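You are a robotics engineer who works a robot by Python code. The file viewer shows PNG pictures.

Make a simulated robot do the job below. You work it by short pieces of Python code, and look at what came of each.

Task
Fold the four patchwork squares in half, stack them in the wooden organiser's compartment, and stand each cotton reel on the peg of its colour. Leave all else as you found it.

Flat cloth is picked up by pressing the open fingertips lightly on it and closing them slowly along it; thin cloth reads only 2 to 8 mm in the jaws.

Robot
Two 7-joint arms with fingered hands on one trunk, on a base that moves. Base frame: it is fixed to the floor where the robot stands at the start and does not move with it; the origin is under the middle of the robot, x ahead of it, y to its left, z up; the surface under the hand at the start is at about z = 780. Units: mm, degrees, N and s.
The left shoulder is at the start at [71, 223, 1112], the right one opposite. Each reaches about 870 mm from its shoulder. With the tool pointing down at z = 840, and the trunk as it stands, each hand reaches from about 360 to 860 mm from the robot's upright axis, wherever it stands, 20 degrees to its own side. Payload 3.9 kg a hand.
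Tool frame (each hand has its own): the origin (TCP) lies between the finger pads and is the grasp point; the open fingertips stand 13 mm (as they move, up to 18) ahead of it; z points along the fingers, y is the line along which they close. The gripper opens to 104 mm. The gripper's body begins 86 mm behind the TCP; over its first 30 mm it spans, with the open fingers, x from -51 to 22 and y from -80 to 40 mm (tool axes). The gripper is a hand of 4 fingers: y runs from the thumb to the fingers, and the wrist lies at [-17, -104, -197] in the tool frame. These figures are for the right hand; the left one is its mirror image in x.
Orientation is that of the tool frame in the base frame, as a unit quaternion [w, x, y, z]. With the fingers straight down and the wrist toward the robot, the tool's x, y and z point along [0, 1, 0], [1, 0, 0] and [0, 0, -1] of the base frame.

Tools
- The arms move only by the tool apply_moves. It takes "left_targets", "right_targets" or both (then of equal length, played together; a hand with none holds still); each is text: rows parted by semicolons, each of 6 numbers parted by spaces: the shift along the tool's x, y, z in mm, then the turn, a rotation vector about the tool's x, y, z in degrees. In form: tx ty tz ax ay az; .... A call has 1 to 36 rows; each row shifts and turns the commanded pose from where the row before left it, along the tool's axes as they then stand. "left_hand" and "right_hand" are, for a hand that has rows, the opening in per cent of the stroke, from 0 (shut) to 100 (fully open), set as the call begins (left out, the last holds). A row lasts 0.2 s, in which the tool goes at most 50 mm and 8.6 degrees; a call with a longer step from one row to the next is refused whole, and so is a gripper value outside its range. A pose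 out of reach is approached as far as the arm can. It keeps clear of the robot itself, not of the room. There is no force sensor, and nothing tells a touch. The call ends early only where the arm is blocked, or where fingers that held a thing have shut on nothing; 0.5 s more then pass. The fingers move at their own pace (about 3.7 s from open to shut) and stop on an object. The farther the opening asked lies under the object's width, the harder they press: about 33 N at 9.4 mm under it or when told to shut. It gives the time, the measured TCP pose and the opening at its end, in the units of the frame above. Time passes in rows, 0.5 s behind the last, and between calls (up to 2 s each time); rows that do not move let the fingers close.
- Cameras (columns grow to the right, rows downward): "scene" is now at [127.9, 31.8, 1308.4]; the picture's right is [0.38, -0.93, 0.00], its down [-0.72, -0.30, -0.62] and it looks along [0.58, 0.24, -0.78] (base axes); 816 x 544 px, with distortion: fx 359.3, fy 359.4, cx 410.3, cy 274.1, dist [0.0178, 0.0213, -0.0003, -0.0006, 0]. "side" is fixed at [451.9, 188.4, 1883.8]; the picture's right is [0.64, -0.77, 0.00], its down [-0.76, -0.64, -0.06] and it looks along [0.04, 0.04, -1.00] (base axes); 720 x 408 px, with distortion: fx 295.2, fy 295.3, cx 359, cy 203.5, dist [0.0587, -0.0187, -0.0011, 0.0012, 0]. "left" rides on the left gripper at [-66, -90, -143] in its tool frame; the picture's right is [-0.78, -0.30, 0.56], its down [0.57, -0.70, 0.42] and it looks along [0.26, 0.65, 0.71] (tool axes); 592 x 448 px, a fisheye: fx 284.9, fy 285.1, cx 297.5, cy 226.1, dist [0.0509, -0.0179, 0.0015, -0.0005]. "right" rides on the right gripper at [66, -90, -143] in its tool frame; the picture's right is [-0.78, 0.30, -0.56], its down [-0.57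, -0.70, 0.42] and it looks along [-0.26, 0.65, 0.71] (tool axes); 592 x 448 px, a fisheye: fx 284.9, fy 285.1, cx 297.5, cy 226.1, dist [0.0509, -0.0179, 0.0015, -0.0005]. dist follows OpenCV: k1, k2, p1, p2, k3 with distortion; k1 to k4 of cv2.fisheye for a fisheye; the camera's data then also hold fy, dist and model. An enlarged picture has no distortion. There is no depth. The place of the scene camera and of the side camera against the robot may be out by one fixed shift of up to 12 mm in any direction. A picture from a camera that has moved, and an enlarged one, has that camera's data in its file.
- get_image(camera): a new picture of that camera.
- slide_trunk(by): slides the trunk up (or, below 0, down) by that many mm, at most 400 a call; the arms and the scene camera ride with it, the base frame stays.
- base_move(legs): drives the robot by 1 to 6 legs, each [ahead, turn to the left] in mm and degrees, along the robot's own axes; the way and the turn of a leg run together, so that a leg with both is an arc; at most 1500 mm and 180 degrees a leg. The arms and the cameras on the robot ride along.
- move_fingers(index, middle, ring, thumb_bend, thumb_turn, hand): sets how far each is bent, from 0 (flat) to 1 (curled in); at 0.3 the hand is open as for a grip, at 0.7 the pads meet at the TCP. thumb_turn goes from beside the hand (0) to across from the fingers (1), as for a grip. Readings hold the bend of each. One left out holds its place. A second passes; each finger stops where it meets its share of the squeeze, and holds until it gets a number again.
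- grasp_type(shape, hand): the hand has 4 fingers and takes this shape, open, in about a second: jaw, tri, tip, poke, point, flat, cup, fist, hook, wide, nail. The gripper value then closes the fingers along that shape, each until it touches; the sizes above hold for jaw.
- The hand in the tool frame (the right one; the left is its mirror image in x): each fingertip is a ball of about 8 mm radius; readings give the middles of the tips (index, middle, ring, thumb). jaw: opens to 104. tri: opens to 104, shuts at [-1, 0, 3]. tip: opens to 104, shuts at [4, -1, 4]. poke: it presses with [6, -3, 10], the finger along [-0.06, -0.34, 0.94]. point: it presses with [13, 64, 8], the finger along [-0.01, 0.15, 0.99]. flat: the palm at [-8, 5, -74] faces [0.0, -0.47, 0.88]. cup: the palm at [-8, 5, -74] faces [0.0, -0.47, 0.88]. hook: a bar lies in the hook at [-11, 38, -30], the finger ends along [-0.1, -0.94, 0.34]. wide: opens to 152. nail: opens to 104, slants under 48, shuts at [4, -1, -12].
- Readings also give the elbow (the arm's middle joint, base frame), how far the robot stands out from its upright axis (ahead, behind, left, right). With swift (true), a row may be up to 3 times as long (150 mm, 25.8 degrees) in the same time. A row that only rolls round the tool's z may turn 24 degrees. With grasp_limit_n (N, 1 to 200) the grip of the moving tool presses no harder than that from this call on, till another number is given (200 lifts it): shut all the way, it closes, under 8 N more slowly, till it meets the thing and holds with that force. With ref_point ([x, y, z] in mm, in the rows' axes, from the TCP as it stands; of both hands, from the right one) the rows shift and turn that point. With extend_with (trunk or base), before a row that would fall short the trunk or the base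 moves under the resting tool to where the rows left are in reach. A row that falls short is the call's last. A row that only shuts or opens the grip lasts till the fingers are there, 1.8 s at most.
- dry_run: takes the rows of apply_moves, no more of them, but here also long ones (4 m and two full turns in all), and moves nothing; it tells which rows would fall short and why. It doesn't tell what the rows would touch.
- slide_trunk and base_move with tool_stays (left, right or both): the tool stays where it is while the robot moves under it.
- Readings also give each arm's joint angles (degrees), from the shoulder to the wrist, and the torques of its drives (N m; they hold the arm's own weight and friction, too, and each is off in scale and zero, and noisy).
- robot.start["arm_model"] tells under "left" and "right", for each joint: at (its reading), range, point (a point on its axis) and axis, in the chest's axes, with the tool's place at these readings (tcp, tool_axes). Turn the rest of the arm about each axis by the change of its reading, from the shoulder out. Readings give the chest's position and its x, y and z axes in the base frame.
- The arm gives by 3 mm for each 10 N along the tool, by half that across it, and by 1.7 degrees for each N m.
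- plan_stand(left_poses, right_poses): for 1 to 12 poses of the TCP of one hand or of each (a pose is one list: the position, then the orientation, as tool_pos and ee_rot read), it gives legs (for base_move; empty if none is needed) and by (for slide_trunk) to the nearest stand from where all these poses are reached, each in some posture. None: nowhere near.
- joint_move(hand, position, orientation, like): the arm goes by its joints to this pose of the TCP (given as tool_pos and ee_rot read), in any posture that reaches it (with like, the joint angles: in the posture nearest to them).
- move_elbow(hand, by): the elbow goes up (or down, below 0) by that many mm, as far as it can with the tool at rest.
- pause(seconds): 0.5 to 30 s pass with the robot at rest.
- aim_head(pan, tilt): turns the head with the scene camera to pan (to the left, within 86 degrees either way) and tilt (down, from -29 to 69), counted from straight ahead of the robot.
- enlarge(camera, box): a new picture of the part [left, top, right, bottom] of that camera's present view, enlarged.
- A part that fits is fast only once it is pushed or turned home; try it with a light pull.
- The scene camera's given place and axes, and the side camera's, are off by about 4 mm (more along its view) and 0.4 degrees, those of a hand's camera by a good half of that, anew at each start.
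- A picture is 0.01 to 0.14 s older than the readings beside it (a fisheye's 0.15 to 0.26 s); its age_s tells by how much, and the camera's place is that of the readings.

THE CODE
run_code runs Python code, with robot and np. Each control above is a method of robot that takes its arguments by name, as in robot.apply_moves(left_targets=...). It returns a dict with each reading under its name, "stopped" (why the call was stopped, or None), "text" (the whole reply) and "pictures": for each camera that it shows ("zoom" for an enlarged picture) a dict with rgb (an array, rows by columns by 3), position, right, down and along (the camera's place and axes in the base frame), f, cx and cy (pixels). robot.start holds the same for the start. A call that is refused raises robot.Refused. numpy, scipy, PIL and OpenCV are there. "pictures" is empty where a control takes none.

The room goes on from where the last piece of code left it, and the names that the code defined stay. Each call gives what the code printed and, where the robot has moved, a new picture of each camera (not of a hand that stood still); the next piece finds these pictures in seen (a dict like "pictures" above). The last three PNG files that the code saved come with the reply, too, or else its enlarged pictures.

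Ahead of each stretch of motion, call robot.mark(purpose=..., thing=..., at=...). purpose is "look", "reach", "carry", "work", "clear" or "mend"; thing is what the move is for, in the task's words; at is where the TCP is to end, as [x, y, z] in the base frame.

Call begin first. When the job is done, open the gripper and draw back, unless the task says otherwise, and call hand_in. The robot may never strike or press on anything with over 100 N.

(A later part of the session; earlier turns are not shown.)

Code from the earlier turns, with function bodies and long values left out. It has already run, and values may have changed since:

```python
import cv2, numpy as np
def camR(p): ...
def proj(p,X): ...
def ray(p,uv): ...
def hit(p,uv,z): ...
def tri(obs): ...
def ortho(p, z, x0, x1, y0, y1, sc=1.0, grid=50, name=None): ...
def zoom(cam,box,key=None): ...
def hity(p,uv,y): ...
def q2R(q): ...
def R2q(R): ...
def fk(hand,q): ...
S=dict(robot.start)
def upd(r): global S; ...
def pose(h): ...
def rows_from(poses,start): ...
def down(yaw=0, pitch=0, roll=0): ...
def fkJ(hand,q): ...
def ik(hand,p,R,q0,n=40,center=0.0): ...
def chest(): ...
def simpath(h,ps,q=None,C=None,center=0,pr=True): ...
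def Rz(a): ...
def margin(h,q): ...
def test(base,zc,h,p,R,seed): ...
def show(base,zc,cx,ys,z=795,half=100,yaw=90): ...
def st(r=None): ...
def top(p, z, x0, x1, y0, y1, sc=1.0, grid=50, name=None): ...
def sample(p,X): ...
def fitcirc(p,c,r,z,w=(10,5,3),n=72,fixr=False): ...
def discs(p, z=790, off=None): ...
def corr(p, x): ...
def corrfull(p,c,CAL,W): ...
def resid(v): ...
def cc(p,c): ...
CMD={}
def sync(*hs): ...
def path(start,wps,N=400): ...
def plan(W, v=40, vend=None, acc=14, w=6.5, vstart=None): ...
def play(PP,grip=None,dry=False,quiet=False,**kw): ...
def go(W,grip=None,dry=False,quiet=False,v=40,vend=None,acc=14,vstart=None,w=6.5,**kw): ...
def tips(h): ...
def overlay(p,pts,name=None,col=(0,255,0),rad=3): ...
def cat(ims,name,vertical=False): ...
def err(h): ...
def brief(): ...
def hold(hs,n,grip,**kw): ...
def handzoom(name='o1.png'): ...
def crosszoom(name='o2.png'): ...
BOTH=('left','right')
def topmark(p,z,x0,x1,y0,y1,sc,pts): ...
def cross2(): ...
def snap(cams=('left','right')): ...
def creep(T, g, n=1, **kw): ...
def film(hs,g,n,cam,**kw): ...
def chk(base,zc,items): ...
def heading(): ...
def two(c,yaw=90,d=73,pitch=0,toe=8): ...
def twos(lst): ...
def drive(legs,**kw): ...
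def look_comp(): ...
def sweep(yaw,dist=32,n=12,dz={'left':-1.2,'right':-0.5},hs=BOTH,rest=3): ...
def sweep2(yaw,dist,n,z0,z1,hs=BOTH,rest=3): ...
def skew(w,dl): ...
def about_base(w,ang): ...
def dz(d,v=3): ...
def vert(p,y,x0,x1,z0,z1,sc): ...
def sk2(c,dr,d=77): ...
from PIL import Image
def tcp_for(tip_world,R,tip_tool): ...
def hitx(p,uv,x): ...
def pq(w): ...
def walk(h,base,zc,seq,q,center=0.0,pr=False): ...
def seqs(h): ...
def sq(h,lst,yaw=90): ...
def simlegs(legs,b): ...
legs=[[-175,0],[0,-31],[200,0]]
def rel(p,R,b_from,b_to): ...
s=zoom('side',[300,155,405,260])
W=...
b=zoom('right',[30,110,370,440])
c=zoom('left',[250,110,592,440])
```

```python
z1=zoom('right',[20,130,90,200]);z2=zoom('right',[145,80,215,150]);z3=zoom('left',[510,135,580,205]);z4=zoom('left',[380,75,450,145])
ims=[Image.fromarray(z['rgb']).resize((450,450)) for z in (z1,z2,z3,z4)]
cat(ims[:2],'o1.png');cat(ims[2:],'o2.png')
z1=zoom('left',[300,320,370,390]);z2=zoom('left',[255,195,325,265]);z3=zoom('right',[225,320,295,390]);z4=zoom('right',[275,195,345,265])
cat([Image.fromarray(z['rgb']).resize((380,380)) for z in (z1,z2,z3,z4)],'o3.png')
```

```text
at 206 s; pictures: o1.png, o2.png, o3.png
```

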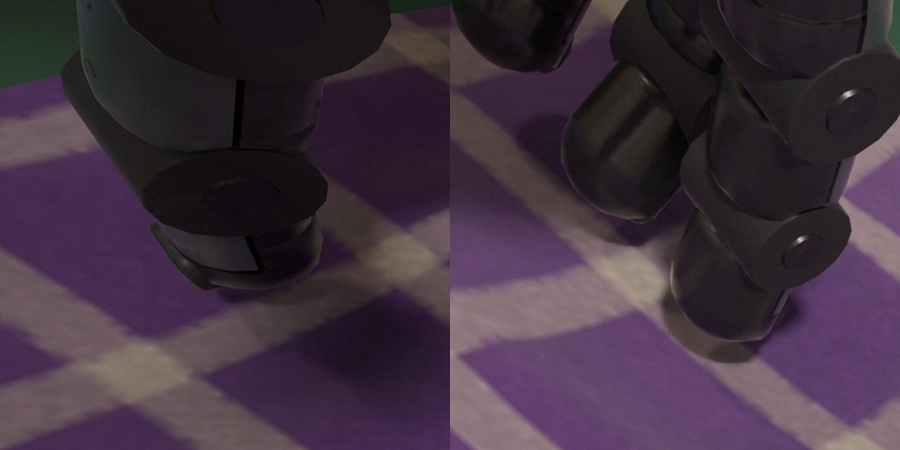

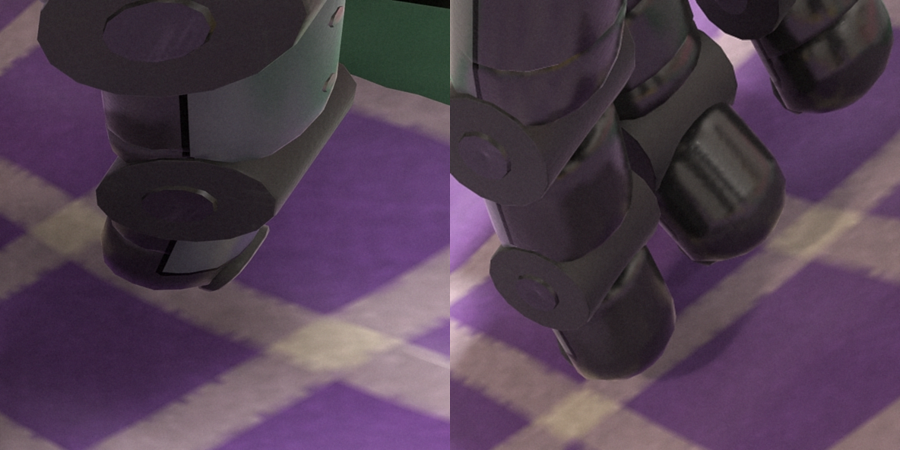

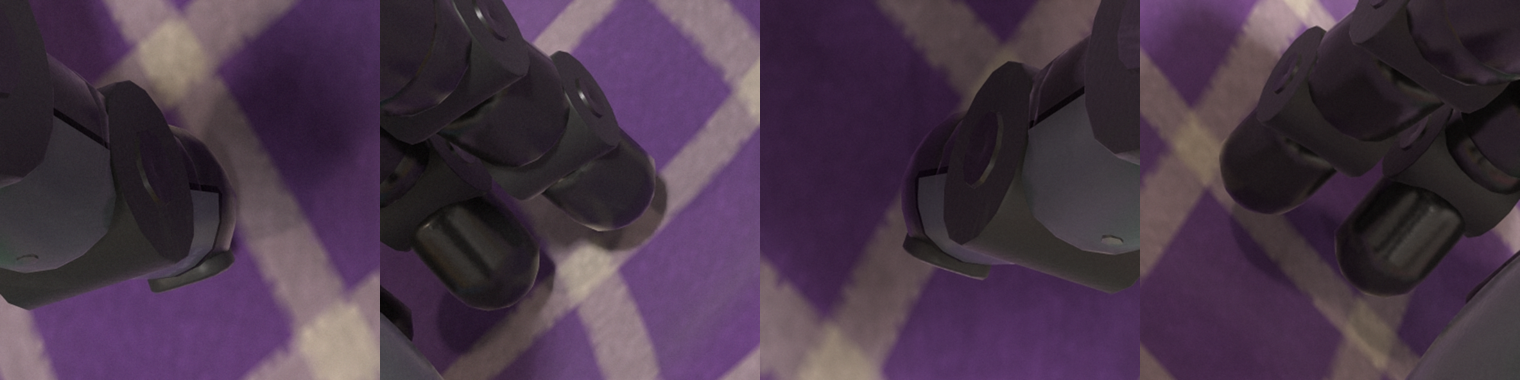

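```python
robot.mark(purpose='work',thing='purple patchwork square',at=[1116,329,791])
W={'left':[(np.array([967,299.5,798.3]),down(82,0.7))],'right':[(np.array([1116,296.5,787.8]),down(98,0.3))]}
go(W,v=3,vend=2);brief()
zs=crosszoom('o1.png')
```

```text
t 206.6 stopped None base [843.0, -286.6, 80.9] chest [839.1, -289.2, 1201.6]
  left [967.1, 297.2, 800.8] z [0.0, 0.01, -1.0] yaw 82.0 w 82.2 elb [620.9, 109.0, 1126.0] q [70.0, 28.8, -96.9, 88.7, 30.8, -62.4, 100.7]
  right [1115.8, 293.3, 789.2] z [0.0, 0.01, -1.0] yaw 98.1 w 80.6 elb [1264.9, -19.9, 1227.0] q [83.6, 55.2, -115.2, 79.7, -110.3, 16.9, -131.4]
  err left [ 0.1 -2.3  2.5] tips [[-10.5, 47.5, 5.3], [10.3, 47.8, 4.1], [33.9, 48.0, 0.4], [0.1, -50.1, 3.4]]
  err right [-0.2 -3.2  1.4] tips [[10.5, 48.3, 3.4], [-11.0, 47.8, 3.2], [-33.7, 48.3, 0.7], [0.3, -48.9, 1.6]]
left cmd [967.  299.5 798.3] err [ 0.1 -2.3  2.5] w 82.2 bend [0.38, 0.39, 0.39, 0.39, 0.98] tq [16.47, 3.12, 8.57, 1.39, -1.25, -0.08, -0.04] tipz [5.3, 4.1, 0.4, 3.4]
right cmd [1116.   296.5  787.8] err [-0.2 -3.2  1.4] w 80.6 bend [0.39, 0.39, 0.39, 0.39, 0.98] tq [16.89, 5.61, 6.11, -1.79, 0.25, -0.42, 0.05] tipz [3.4, 3.2, 0.7, 1.6]
at 207 s; pictures: scene, right, left, side, o1.png
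```

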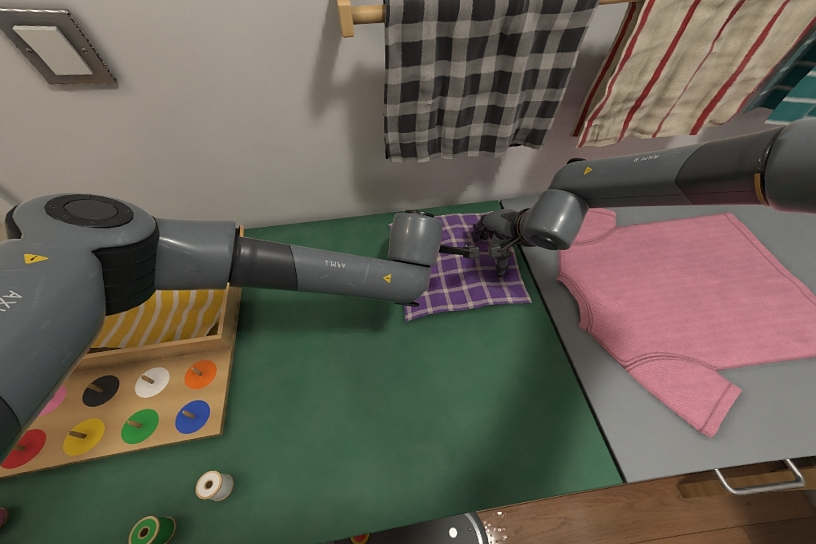

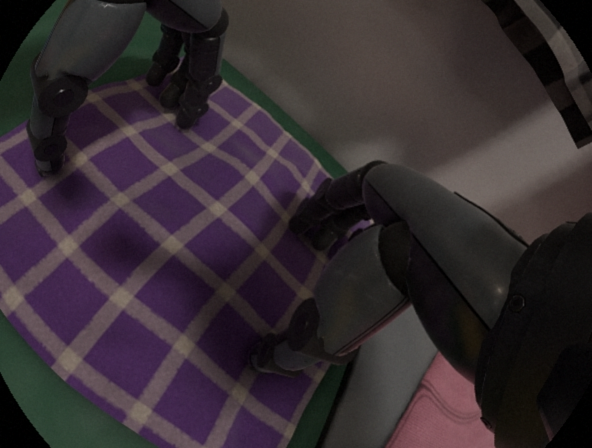

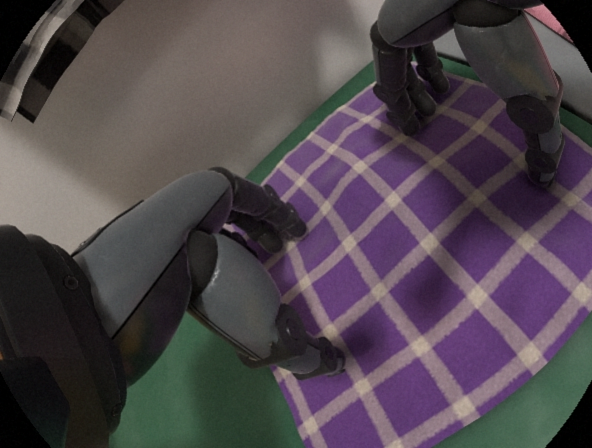

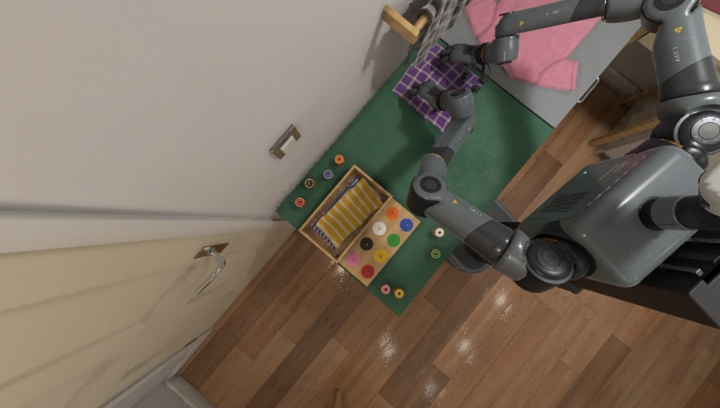

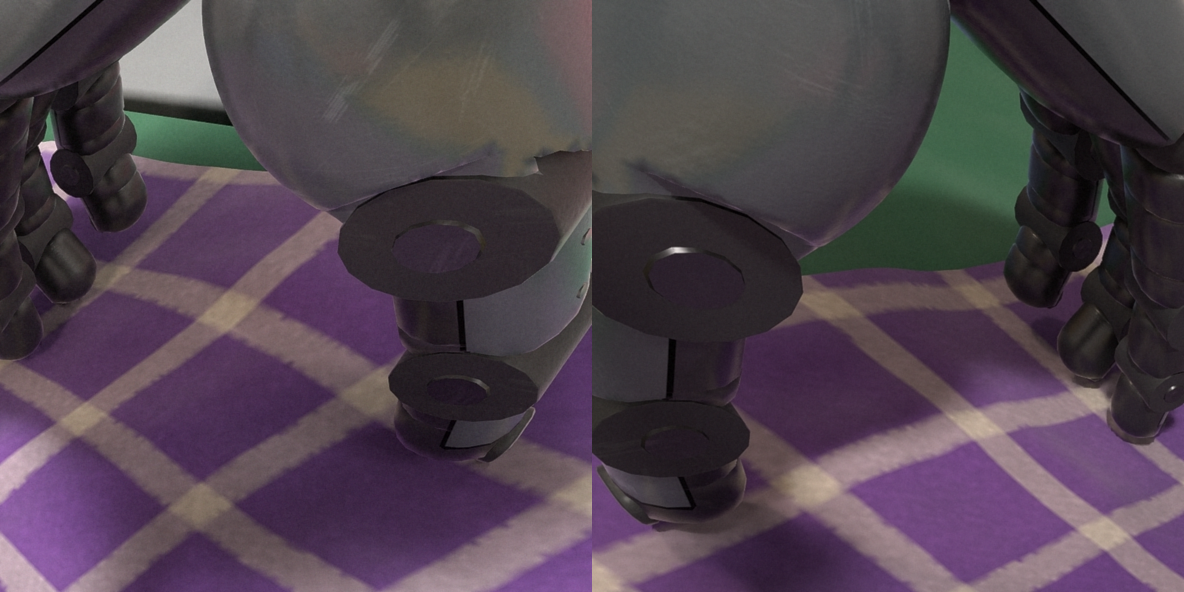

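```python
dz({'left':-2.5,'right':-2.2});brief()
for h in BOTH: print(pose(h)[0],S[h+'_fingertips'])
z1=zoom('right',[20,125,90,195]);z2=zoom('right',[145,75,215,145]);z3=zoom('left',[510,135,580,205]);z4=zoom('left',[380,75,450,145])
ims=[Image.fromarray(z['rgb']).resize((450,450)) for z in (z1,z2,z3,z4)]
cat(ims[:2],'o1.png');cat(ims[2:],'o2.png')
```

```text
left cmd [967.  299.5 795.8] err [ 0.3 -2.5  2.9] w 82.2 bend [0.38, 0.39, 0.39, 0.39, 0.98] tq [16.34, 3.16, 8.21, 1.23, -1.26, -0.11, 0.05] tipz [5.3, 4.1, 0.4, 3.4]
right cmd [1116.   296.5  785.6] err [-0.3 -3.   3.2] w 80.6 bend [0.39, 0.39, 0.39, 0.39, 0.98] tq [15.52, 4.71, 5.84, -2.26, 0.34, -0.38, -0.02] tipz [3.4, 3.2, 0.7, 3.4]
[967.3 297.  798.7] [[-10.5, 47.5, 5.3], [10.3, 47.8, 4.1], [33.9, 48.0, 0.4], [0.1, -50.1, 3.4]]
[1115.7  293.5  788.8] [[10.5, 48.3, 3.4], [-11.0, 47.8, 3.2], [-33.7, 48.3, 0.7], [-0.1, -49.9, 3.4]]
at 207 s; pictures: scene, side, o1.png, o2.png
```

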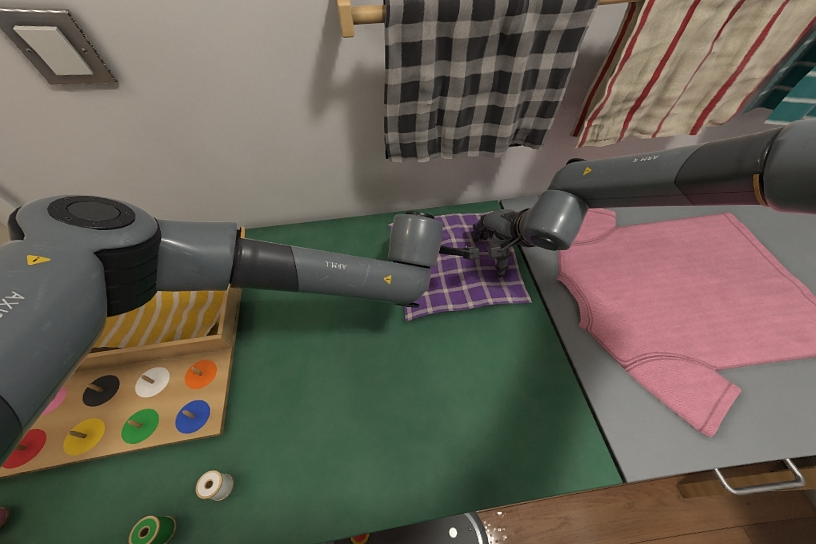

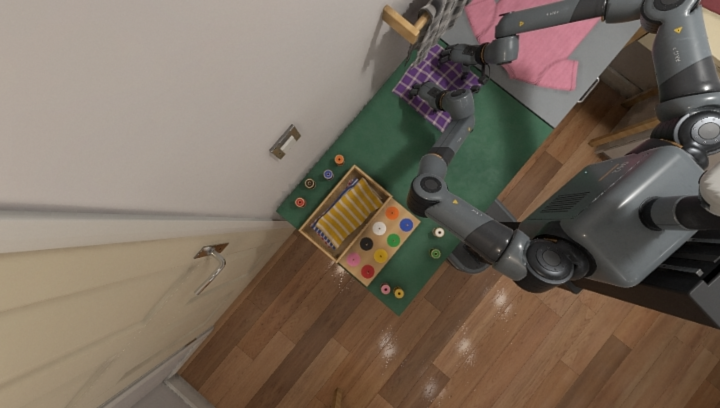

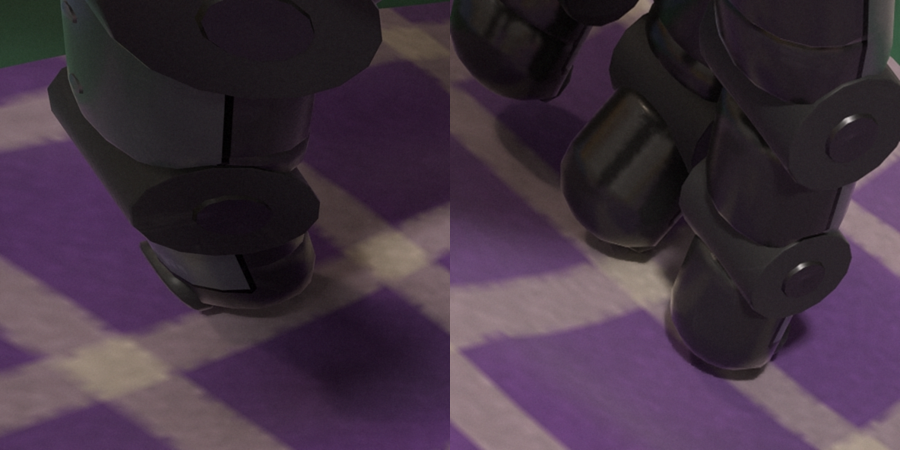

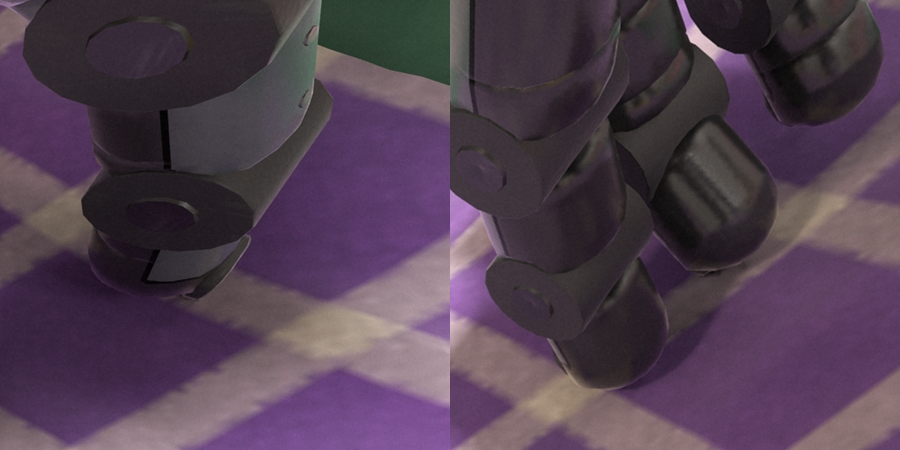

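```python
n=14;dist=33;PP={}
z0={'left':-1.5,'right':0.5};z1={'left':1.5,'right':3.5};Rp={'left':down(82,0.5),'right':down(98,-0.4)}
for h in BOTH:
    PP[h]=[(CMD[h][0]+np.array([0,dist*min(1,k/n),np.interp(k,[0,1,n-4,n],[0,z0[h],z0[h],z1[h]])]),Rp[h]) for k in range(1,n+4)]
play(PP,grip=0,quiet=True);brief()
b=zoom('right',[20,90,370,440]);c=zoom('left',[250,90,592,440])
cat([Image.fromarray(b['rgb']),Image.fromarray(c['rgb'])],'o2.png')
top(cc(b,'right'),781,890,1200,140,450,2.2,name='t1.png');top(cc(c,'left'),781,890,1200,140,450,2.2,name='t2.png')
cat([Image.open('t1.png'),Image.open('t2.png')],'o1.png')
a=zoom('scene',[385,195,545,335]);Image.fromarray(a['rgb']).save('o3.png')
```

```text
left cmd [967.  332.5 797.3] err [ 0.1 -2.5  2.7] w 0.0 bend [0.7, 0.71, 0.72, 0.7, 1.0] tq [16.6, 3.36, 7.91, 0.34, -1.21, -0.01, -0.02] tipz [4.3, 4.5, -0.1, 4.2]
right cmd [1116.   329.5  789.1] err [-0.7 -2.5  0.9] w 1.9 bend [0.72, 0.71, 0.72, 0.62, 1.0] tq [18.6, 5.58, 5.98, -2.48, 0.41, -0.54, 0.01] tipz [2.2, 4.6, 0.5, 2.2]
at 212 s; pictures: scene, right, left, side, t2.png, o1.png, o3.png
```

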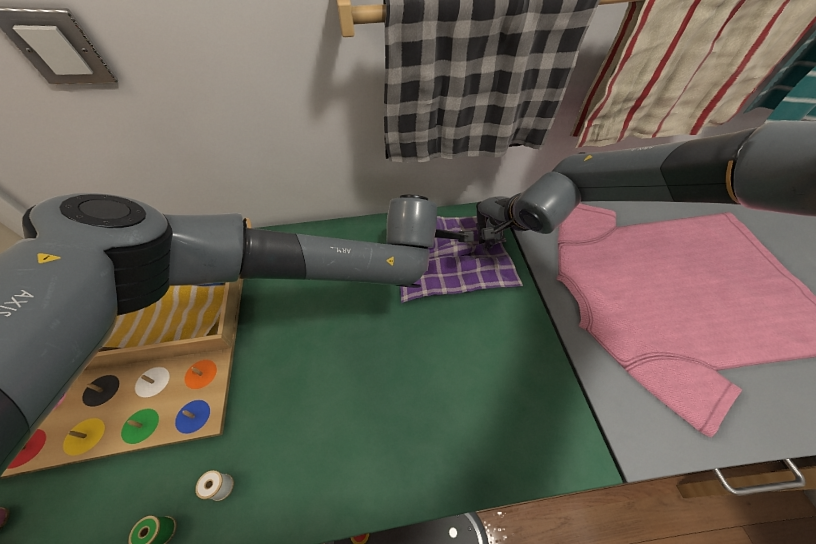

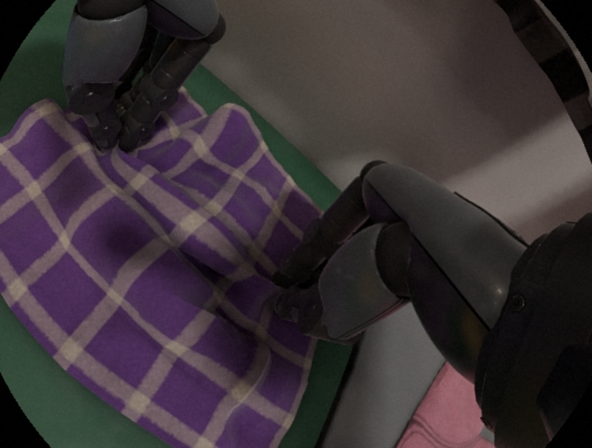

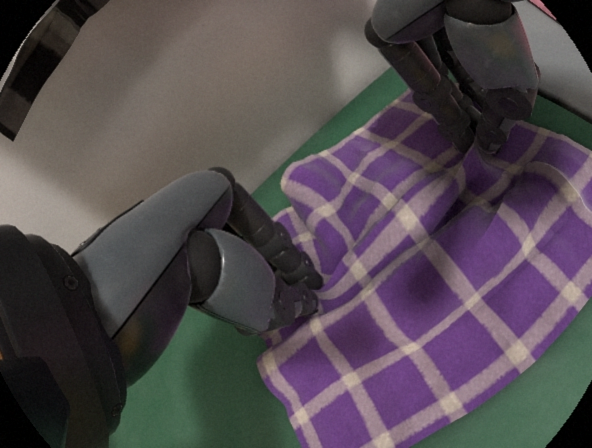

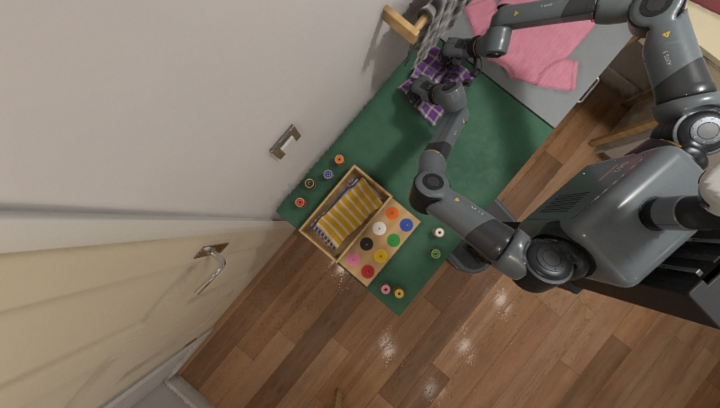

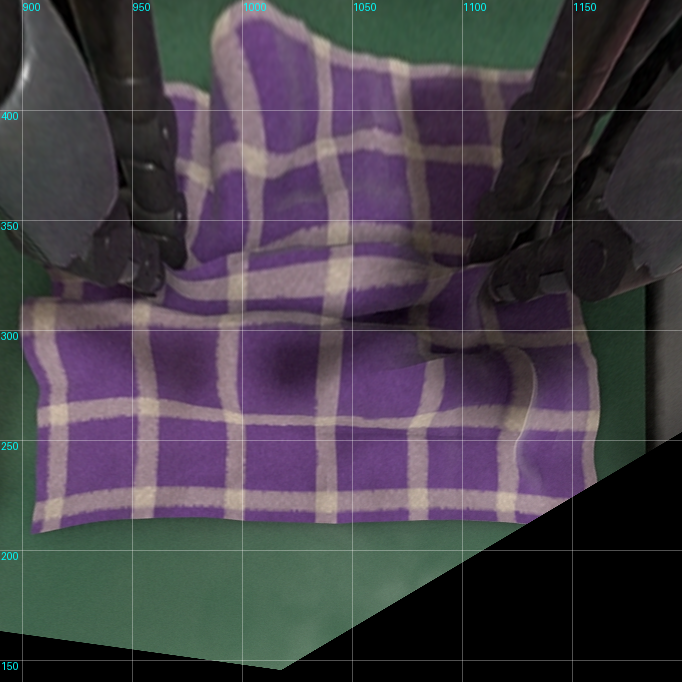

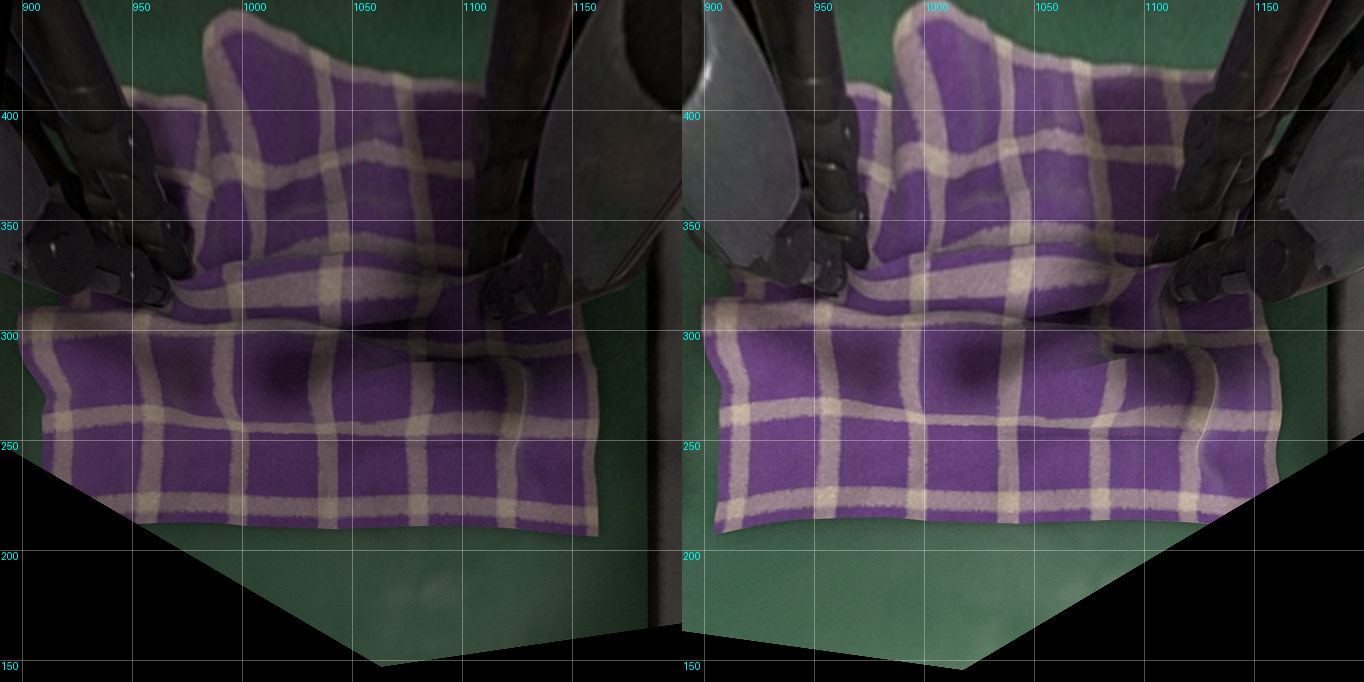

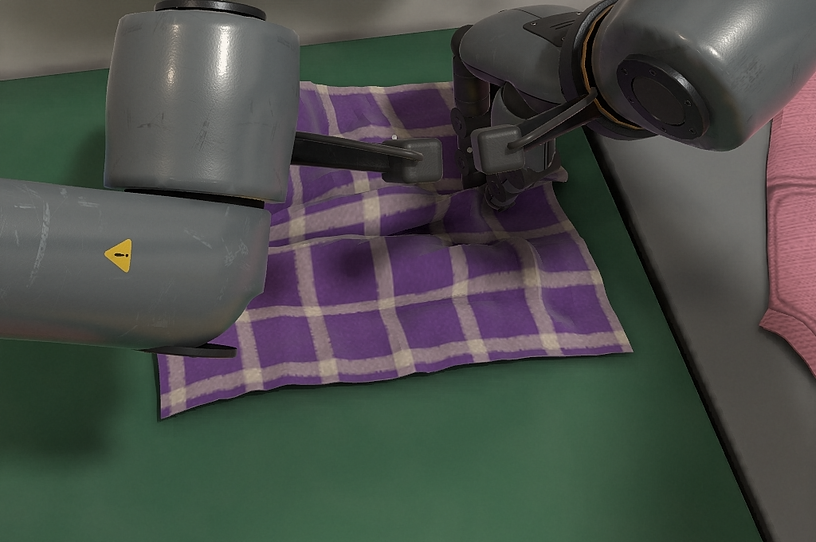

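```python
z1=zoom('right',[60,90,200,230]);z2=zoom('left',[250,230,390,370])
cat([Image.fromarray(z['rgb']) for z in (z1,z2)],'o1.png')
z3=zoom('left',[410,80,550,220]);z4=zoom('right',[200,230,340,370])
cat([Image.fromarray(z['rgb']) for z in (z3,z4)],'o2.png')
s=zoom('side',[385,35,490,135]);top(cc(s,'side'),783,880,1200,170,450,2.8,name='o3.png')
for h in BOTH: print(tips(h))
```

```text
[[973.9 331.7 795.7]
 [956.6 334.3 795.5]
 [938.1 334.1 800.1]
 [964.7 319.2 795.7]]
[[1108.6  324.9  787.8]
 [1125.6  330.4  785.4]
 [1144.   331.3  789.6]
 [1118.   309.   787.8]]
at 212 s; pictures: o1.png, o2.png, o3.png
```

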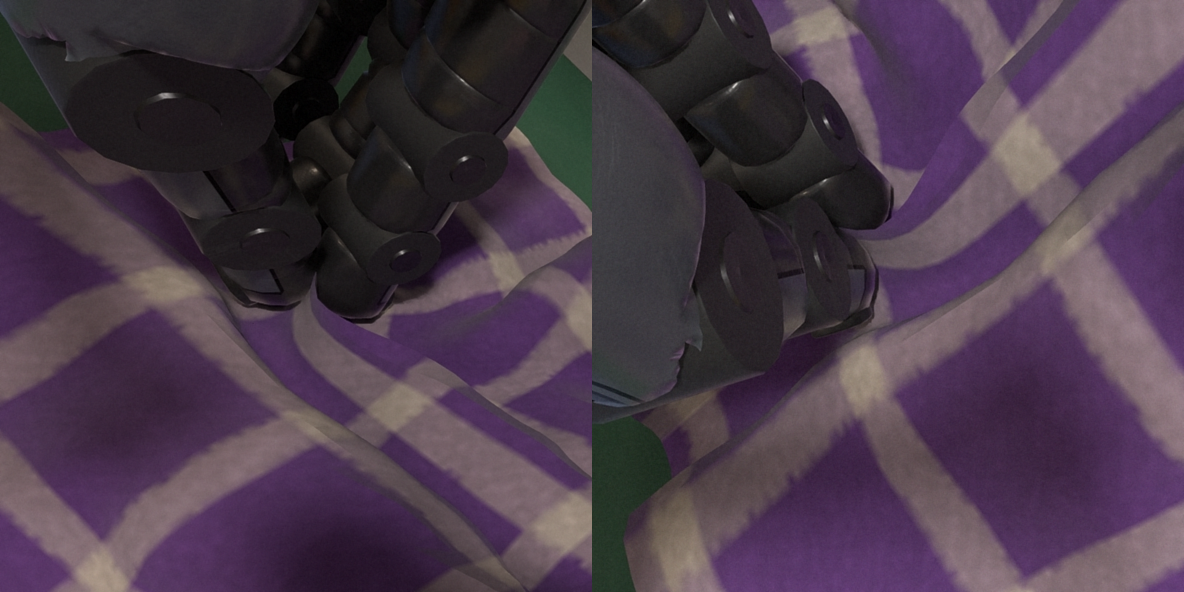

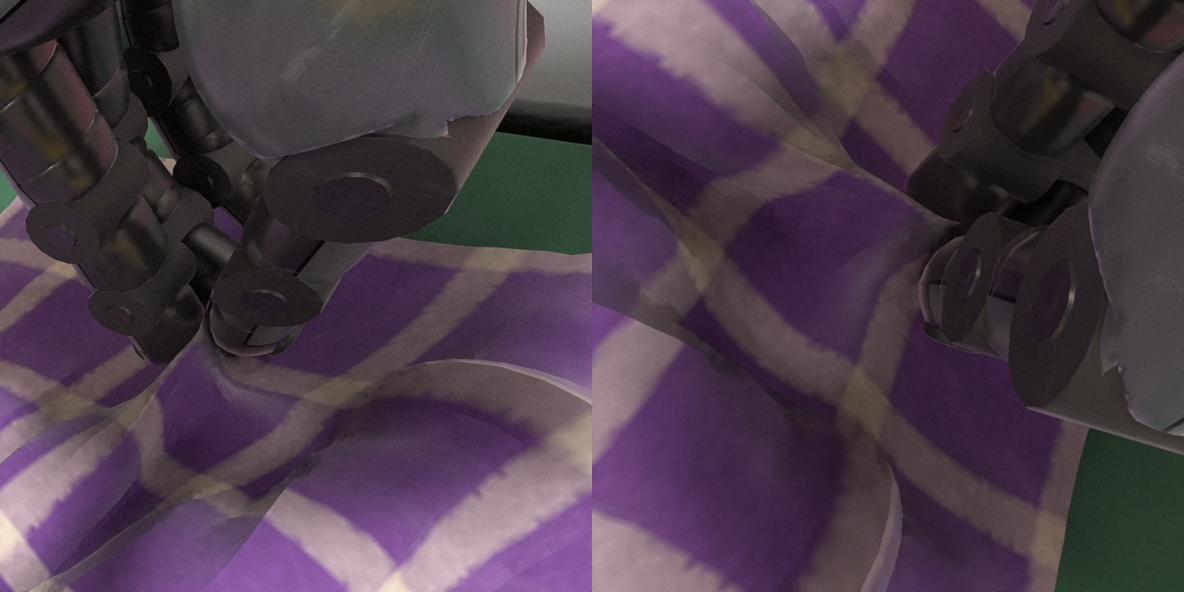

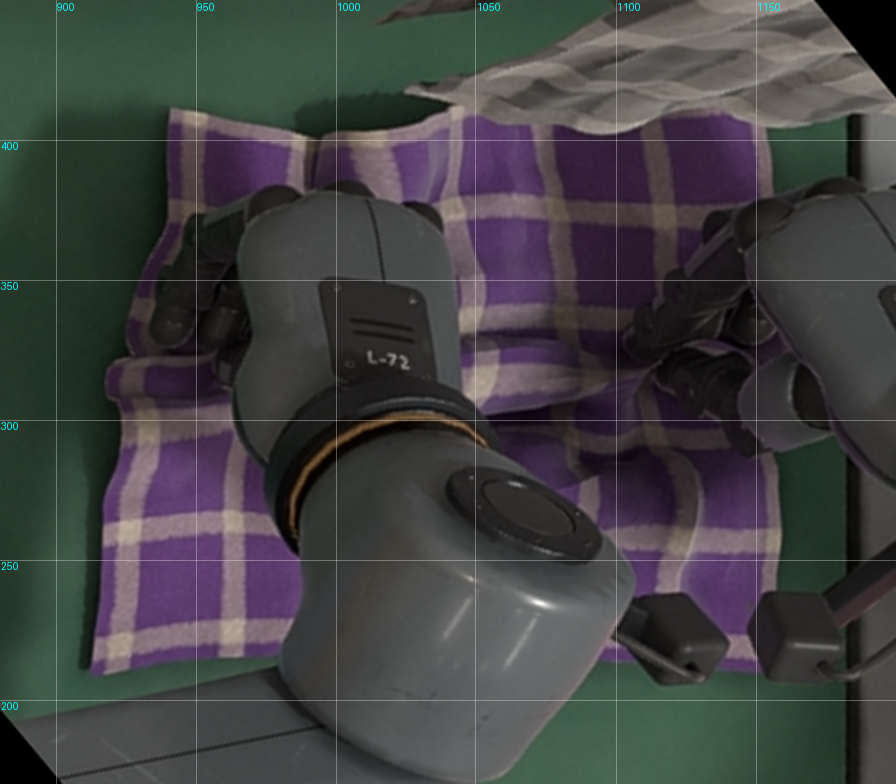

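```python
robot.mark(purpose='mend',thing='purple patchwork square',at=[1116,309,788])
tgt={'left':np.array([967,311.5,796.0]),'right':np.array([1116,309.5,787.0])}
Rp={'left':down(82,0.0),'right':down(98,-0.4)}
fy=[0,0.05,0.15,0.35,0.55,0.75,0.9,1,1,1,1,1];hz=[1,4,8,11,12,12,12,11,8,4,1,0]
PP={h:[(CMD[h][0]+(tgt[h]-CMD[h][0])*f+[0,0,z],Rp[h]) for f,z in zip(fy,hz)] for h in BOTH}
play(PP,grip=50,quiet=True);brief()
for h in BOTH: print(tips(h))
b=zoom('right',[20,90,370,440]);c=zoom('left',[250,90,592,440])
top(cc(b,'right'),783,890,1200,170,450,2.2,name='t1.png');top(cc(c,'left'),783,890,1200,170,450,2.2,name='t2.png')
cat([Image.open('t1.png'),Image.open('t2.png')],'o1.png')
z1=zoom('right',[30,80,210,260]);z3=zoom('left',[390,70,570,250])
cat([Image.fromarray(z['rgb']) for z in (z1,z3)],'o2.png')
s=zoom('side',[385,35,490,135]);top(cc(s,'side'),783,880,1200,170,450,2.8,name='o3.png')
```

```text
left cmd [967.  311.5 796. ] err [ 0.4 -2.9  3. ] w 51.5 bend [0.5, 0.5, 0.5, 0.5, 1.0] tq [15.39, 4.01, 7.57, 0.97, -0.97, -0.16, 0.04] tipz [4.1, 4.3, 0.6, 2.7]
right cmd [1116.   309.5  787. ] err [-1.  -2.9  2.4] w 52.2 bend [0.49, 0.5, 0.5, 0.5, 1.0] tq [16.73, 4.71, 5.64, -2.19, 0.47, -0.41, -0.07] tipz [3.8, 3.9, -0.8, 3.1]
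[[981.9 340.2 795. ]
 [961.8 343.5 794.8]
 [940.3 346.5 798.4]
 [962.5 274.5 796.2]]
[[1100.1  338.5  785.5]
 [1121.2  341.8  785.4]
 [1141.3  345.5  790.2]
 [1120.   271.4  786.4]]
at 215 s; pictures: scene, right, left, side, o1.png, o2.png, o3.png
```

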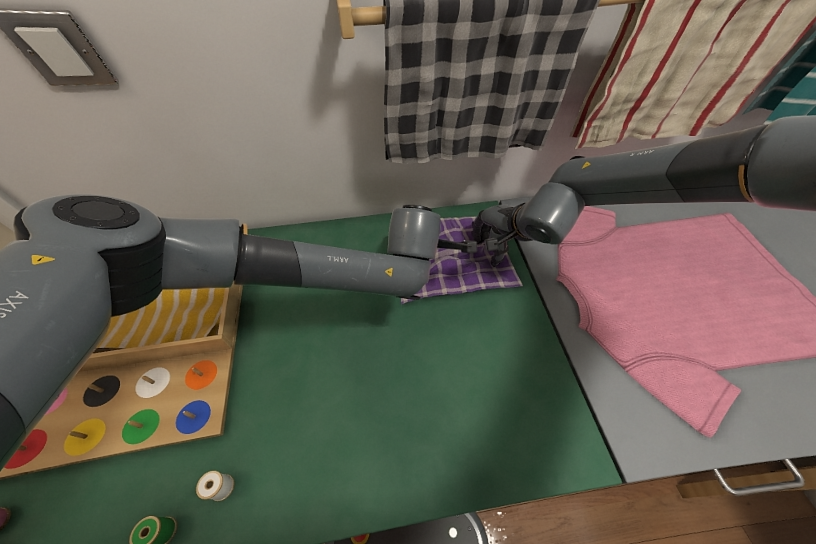

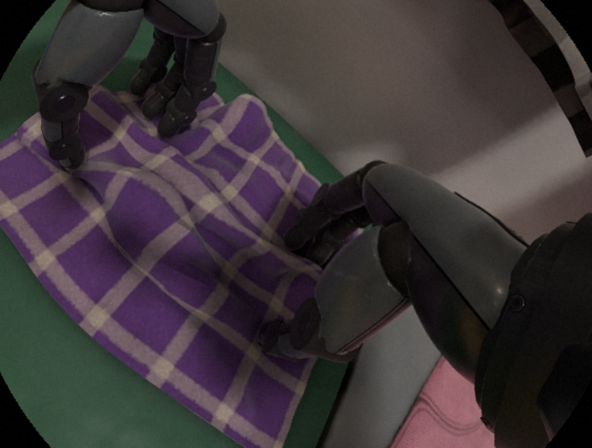

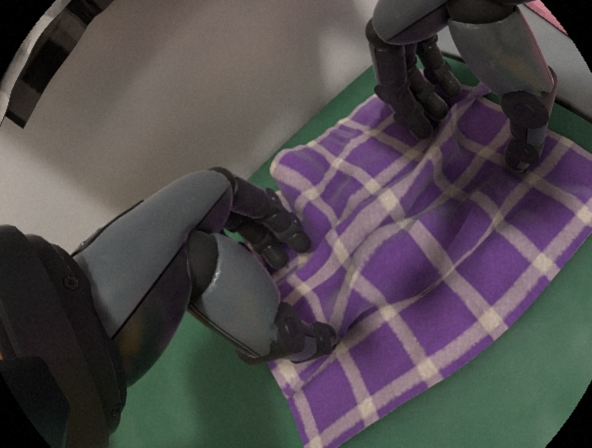

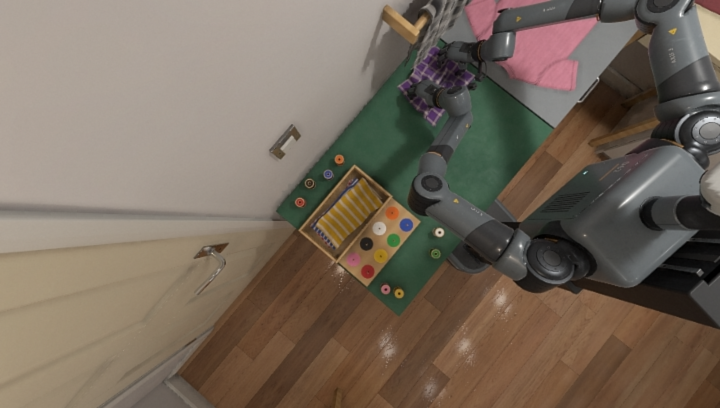

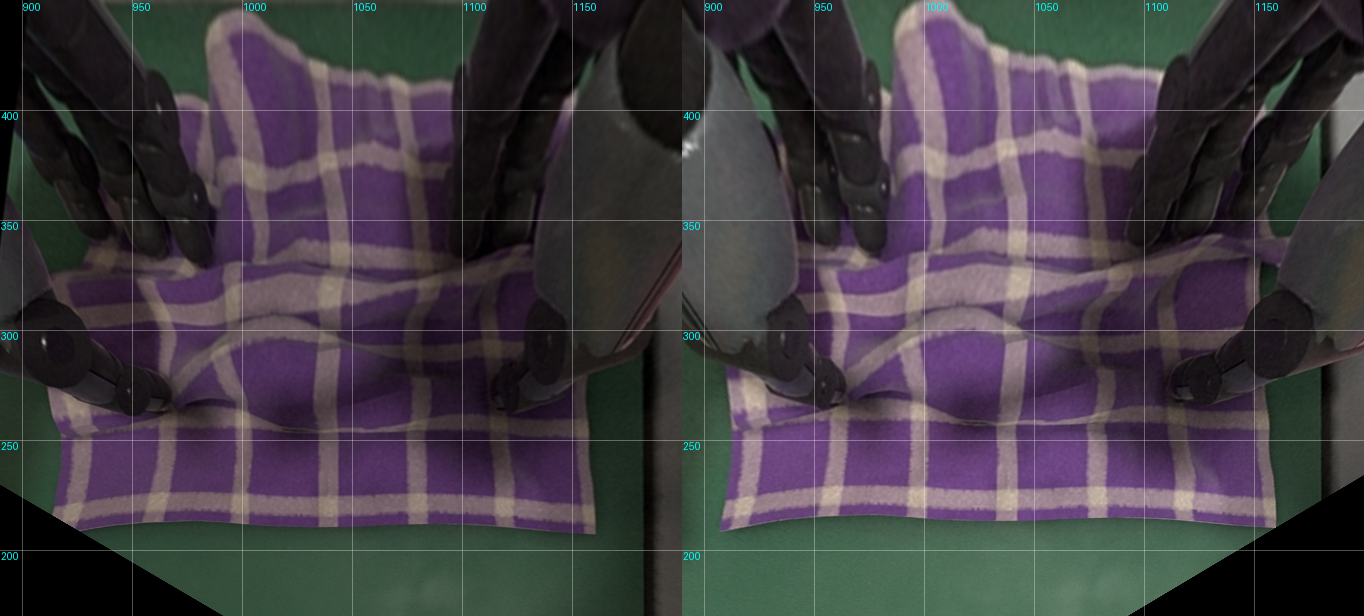

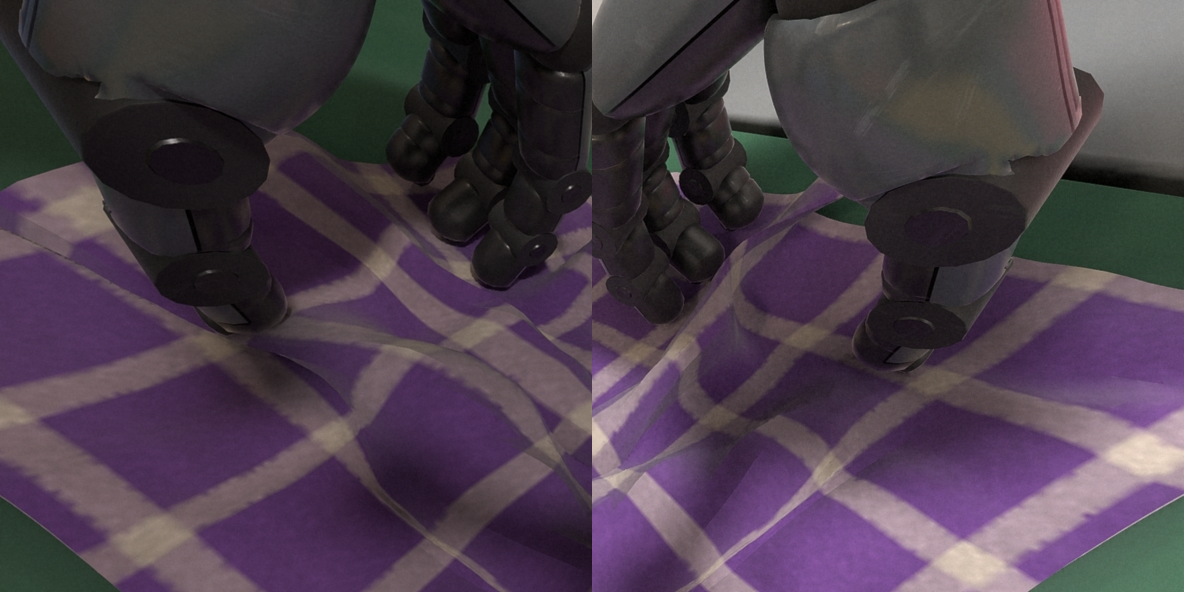

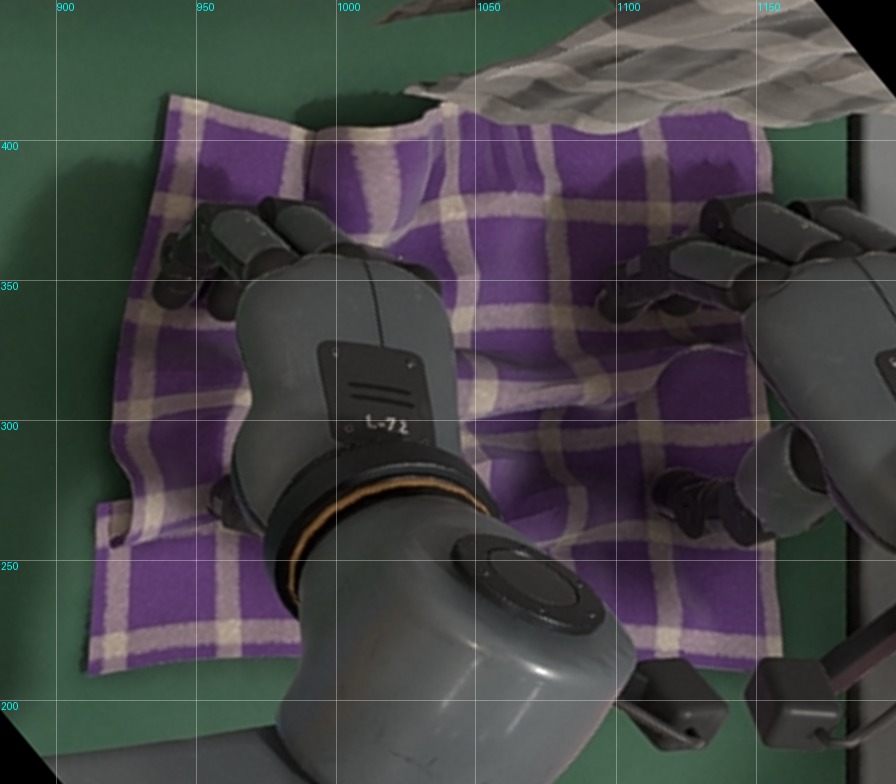

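```python
robot.mark(purpose='work',thing='purple patchwork square',at=[1116,327,789])
n=9;PP={}
dy={'left':-7,'right':18};z0={'left':0.0,'right':0.3};z1={'left':1.5,'right':2.0}
for h in BOTH:
    PP[h]=[(CMD[h][0]+np.array([0,dy[h]*min(1,k/n),np.interp(k,[0,1,n-2,n+1],[0,z0[h],z0[h],z1[h]])]),CMD[h][1]) for k in range(1,n+4)]
play(PP,grip=0,quiet=True);brief()
for h in BOTH: print(tips(h))
z1_=zoom('right',[50,80,230,260]);z2=zoom('left',[230,210,410,390])
cat([Image.fromarray(z['rgb']) for z in (z1_,z2)],'o1.png')
z3=zoom('left',[390,60,570,240]);z4=zoom('right',[180,210,360,390])
cat([Image.fromarray(z['rgb']) for z in (z3,z4)],'o2.png')
s=zoom('side',[385,35,490,135]);top(cc(s,'side'),783,880,1200,170,450,2.8,name='o3.png')
```

```text
left cmd [967.  304.5 797.5] err [-0.2 -3.4  2.7] w 0.0 bend [0.68, 0.71, 0.72, 0.7, 1.0] tq [16.05, 3.7, 7.7, 1.17, -0.91, -0.29, -0.04] tipz [5.7, 4.5, -0.6, 4.0]
right cmd [1116.   327.5  789. ] err [-0.8 -4.2  1.8] w 0.0 bend [0.71, 0.72, 0.72, 0.64, 1.0] tq [18.05, 6.21, 5.75, -2.66, 0.37, -0.46, -0.04] tipz [3.5, 2.8, 0.0, 1.5]
[[974.8 304.6 794.5]
 [956.1 305.1 795.7]
 [937.8 306.7 800.7]
 [964.8 291.  796.2]]
[[1107.9  322.2  787.3]
 [1126.6  326.3  788. ]
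 [1143.4  327.2  790.9]
 [1119.5  309.5  789.3]]
at 218 s; pictures: scene, right, left, side, o1.png, o2.png, o3.png
```

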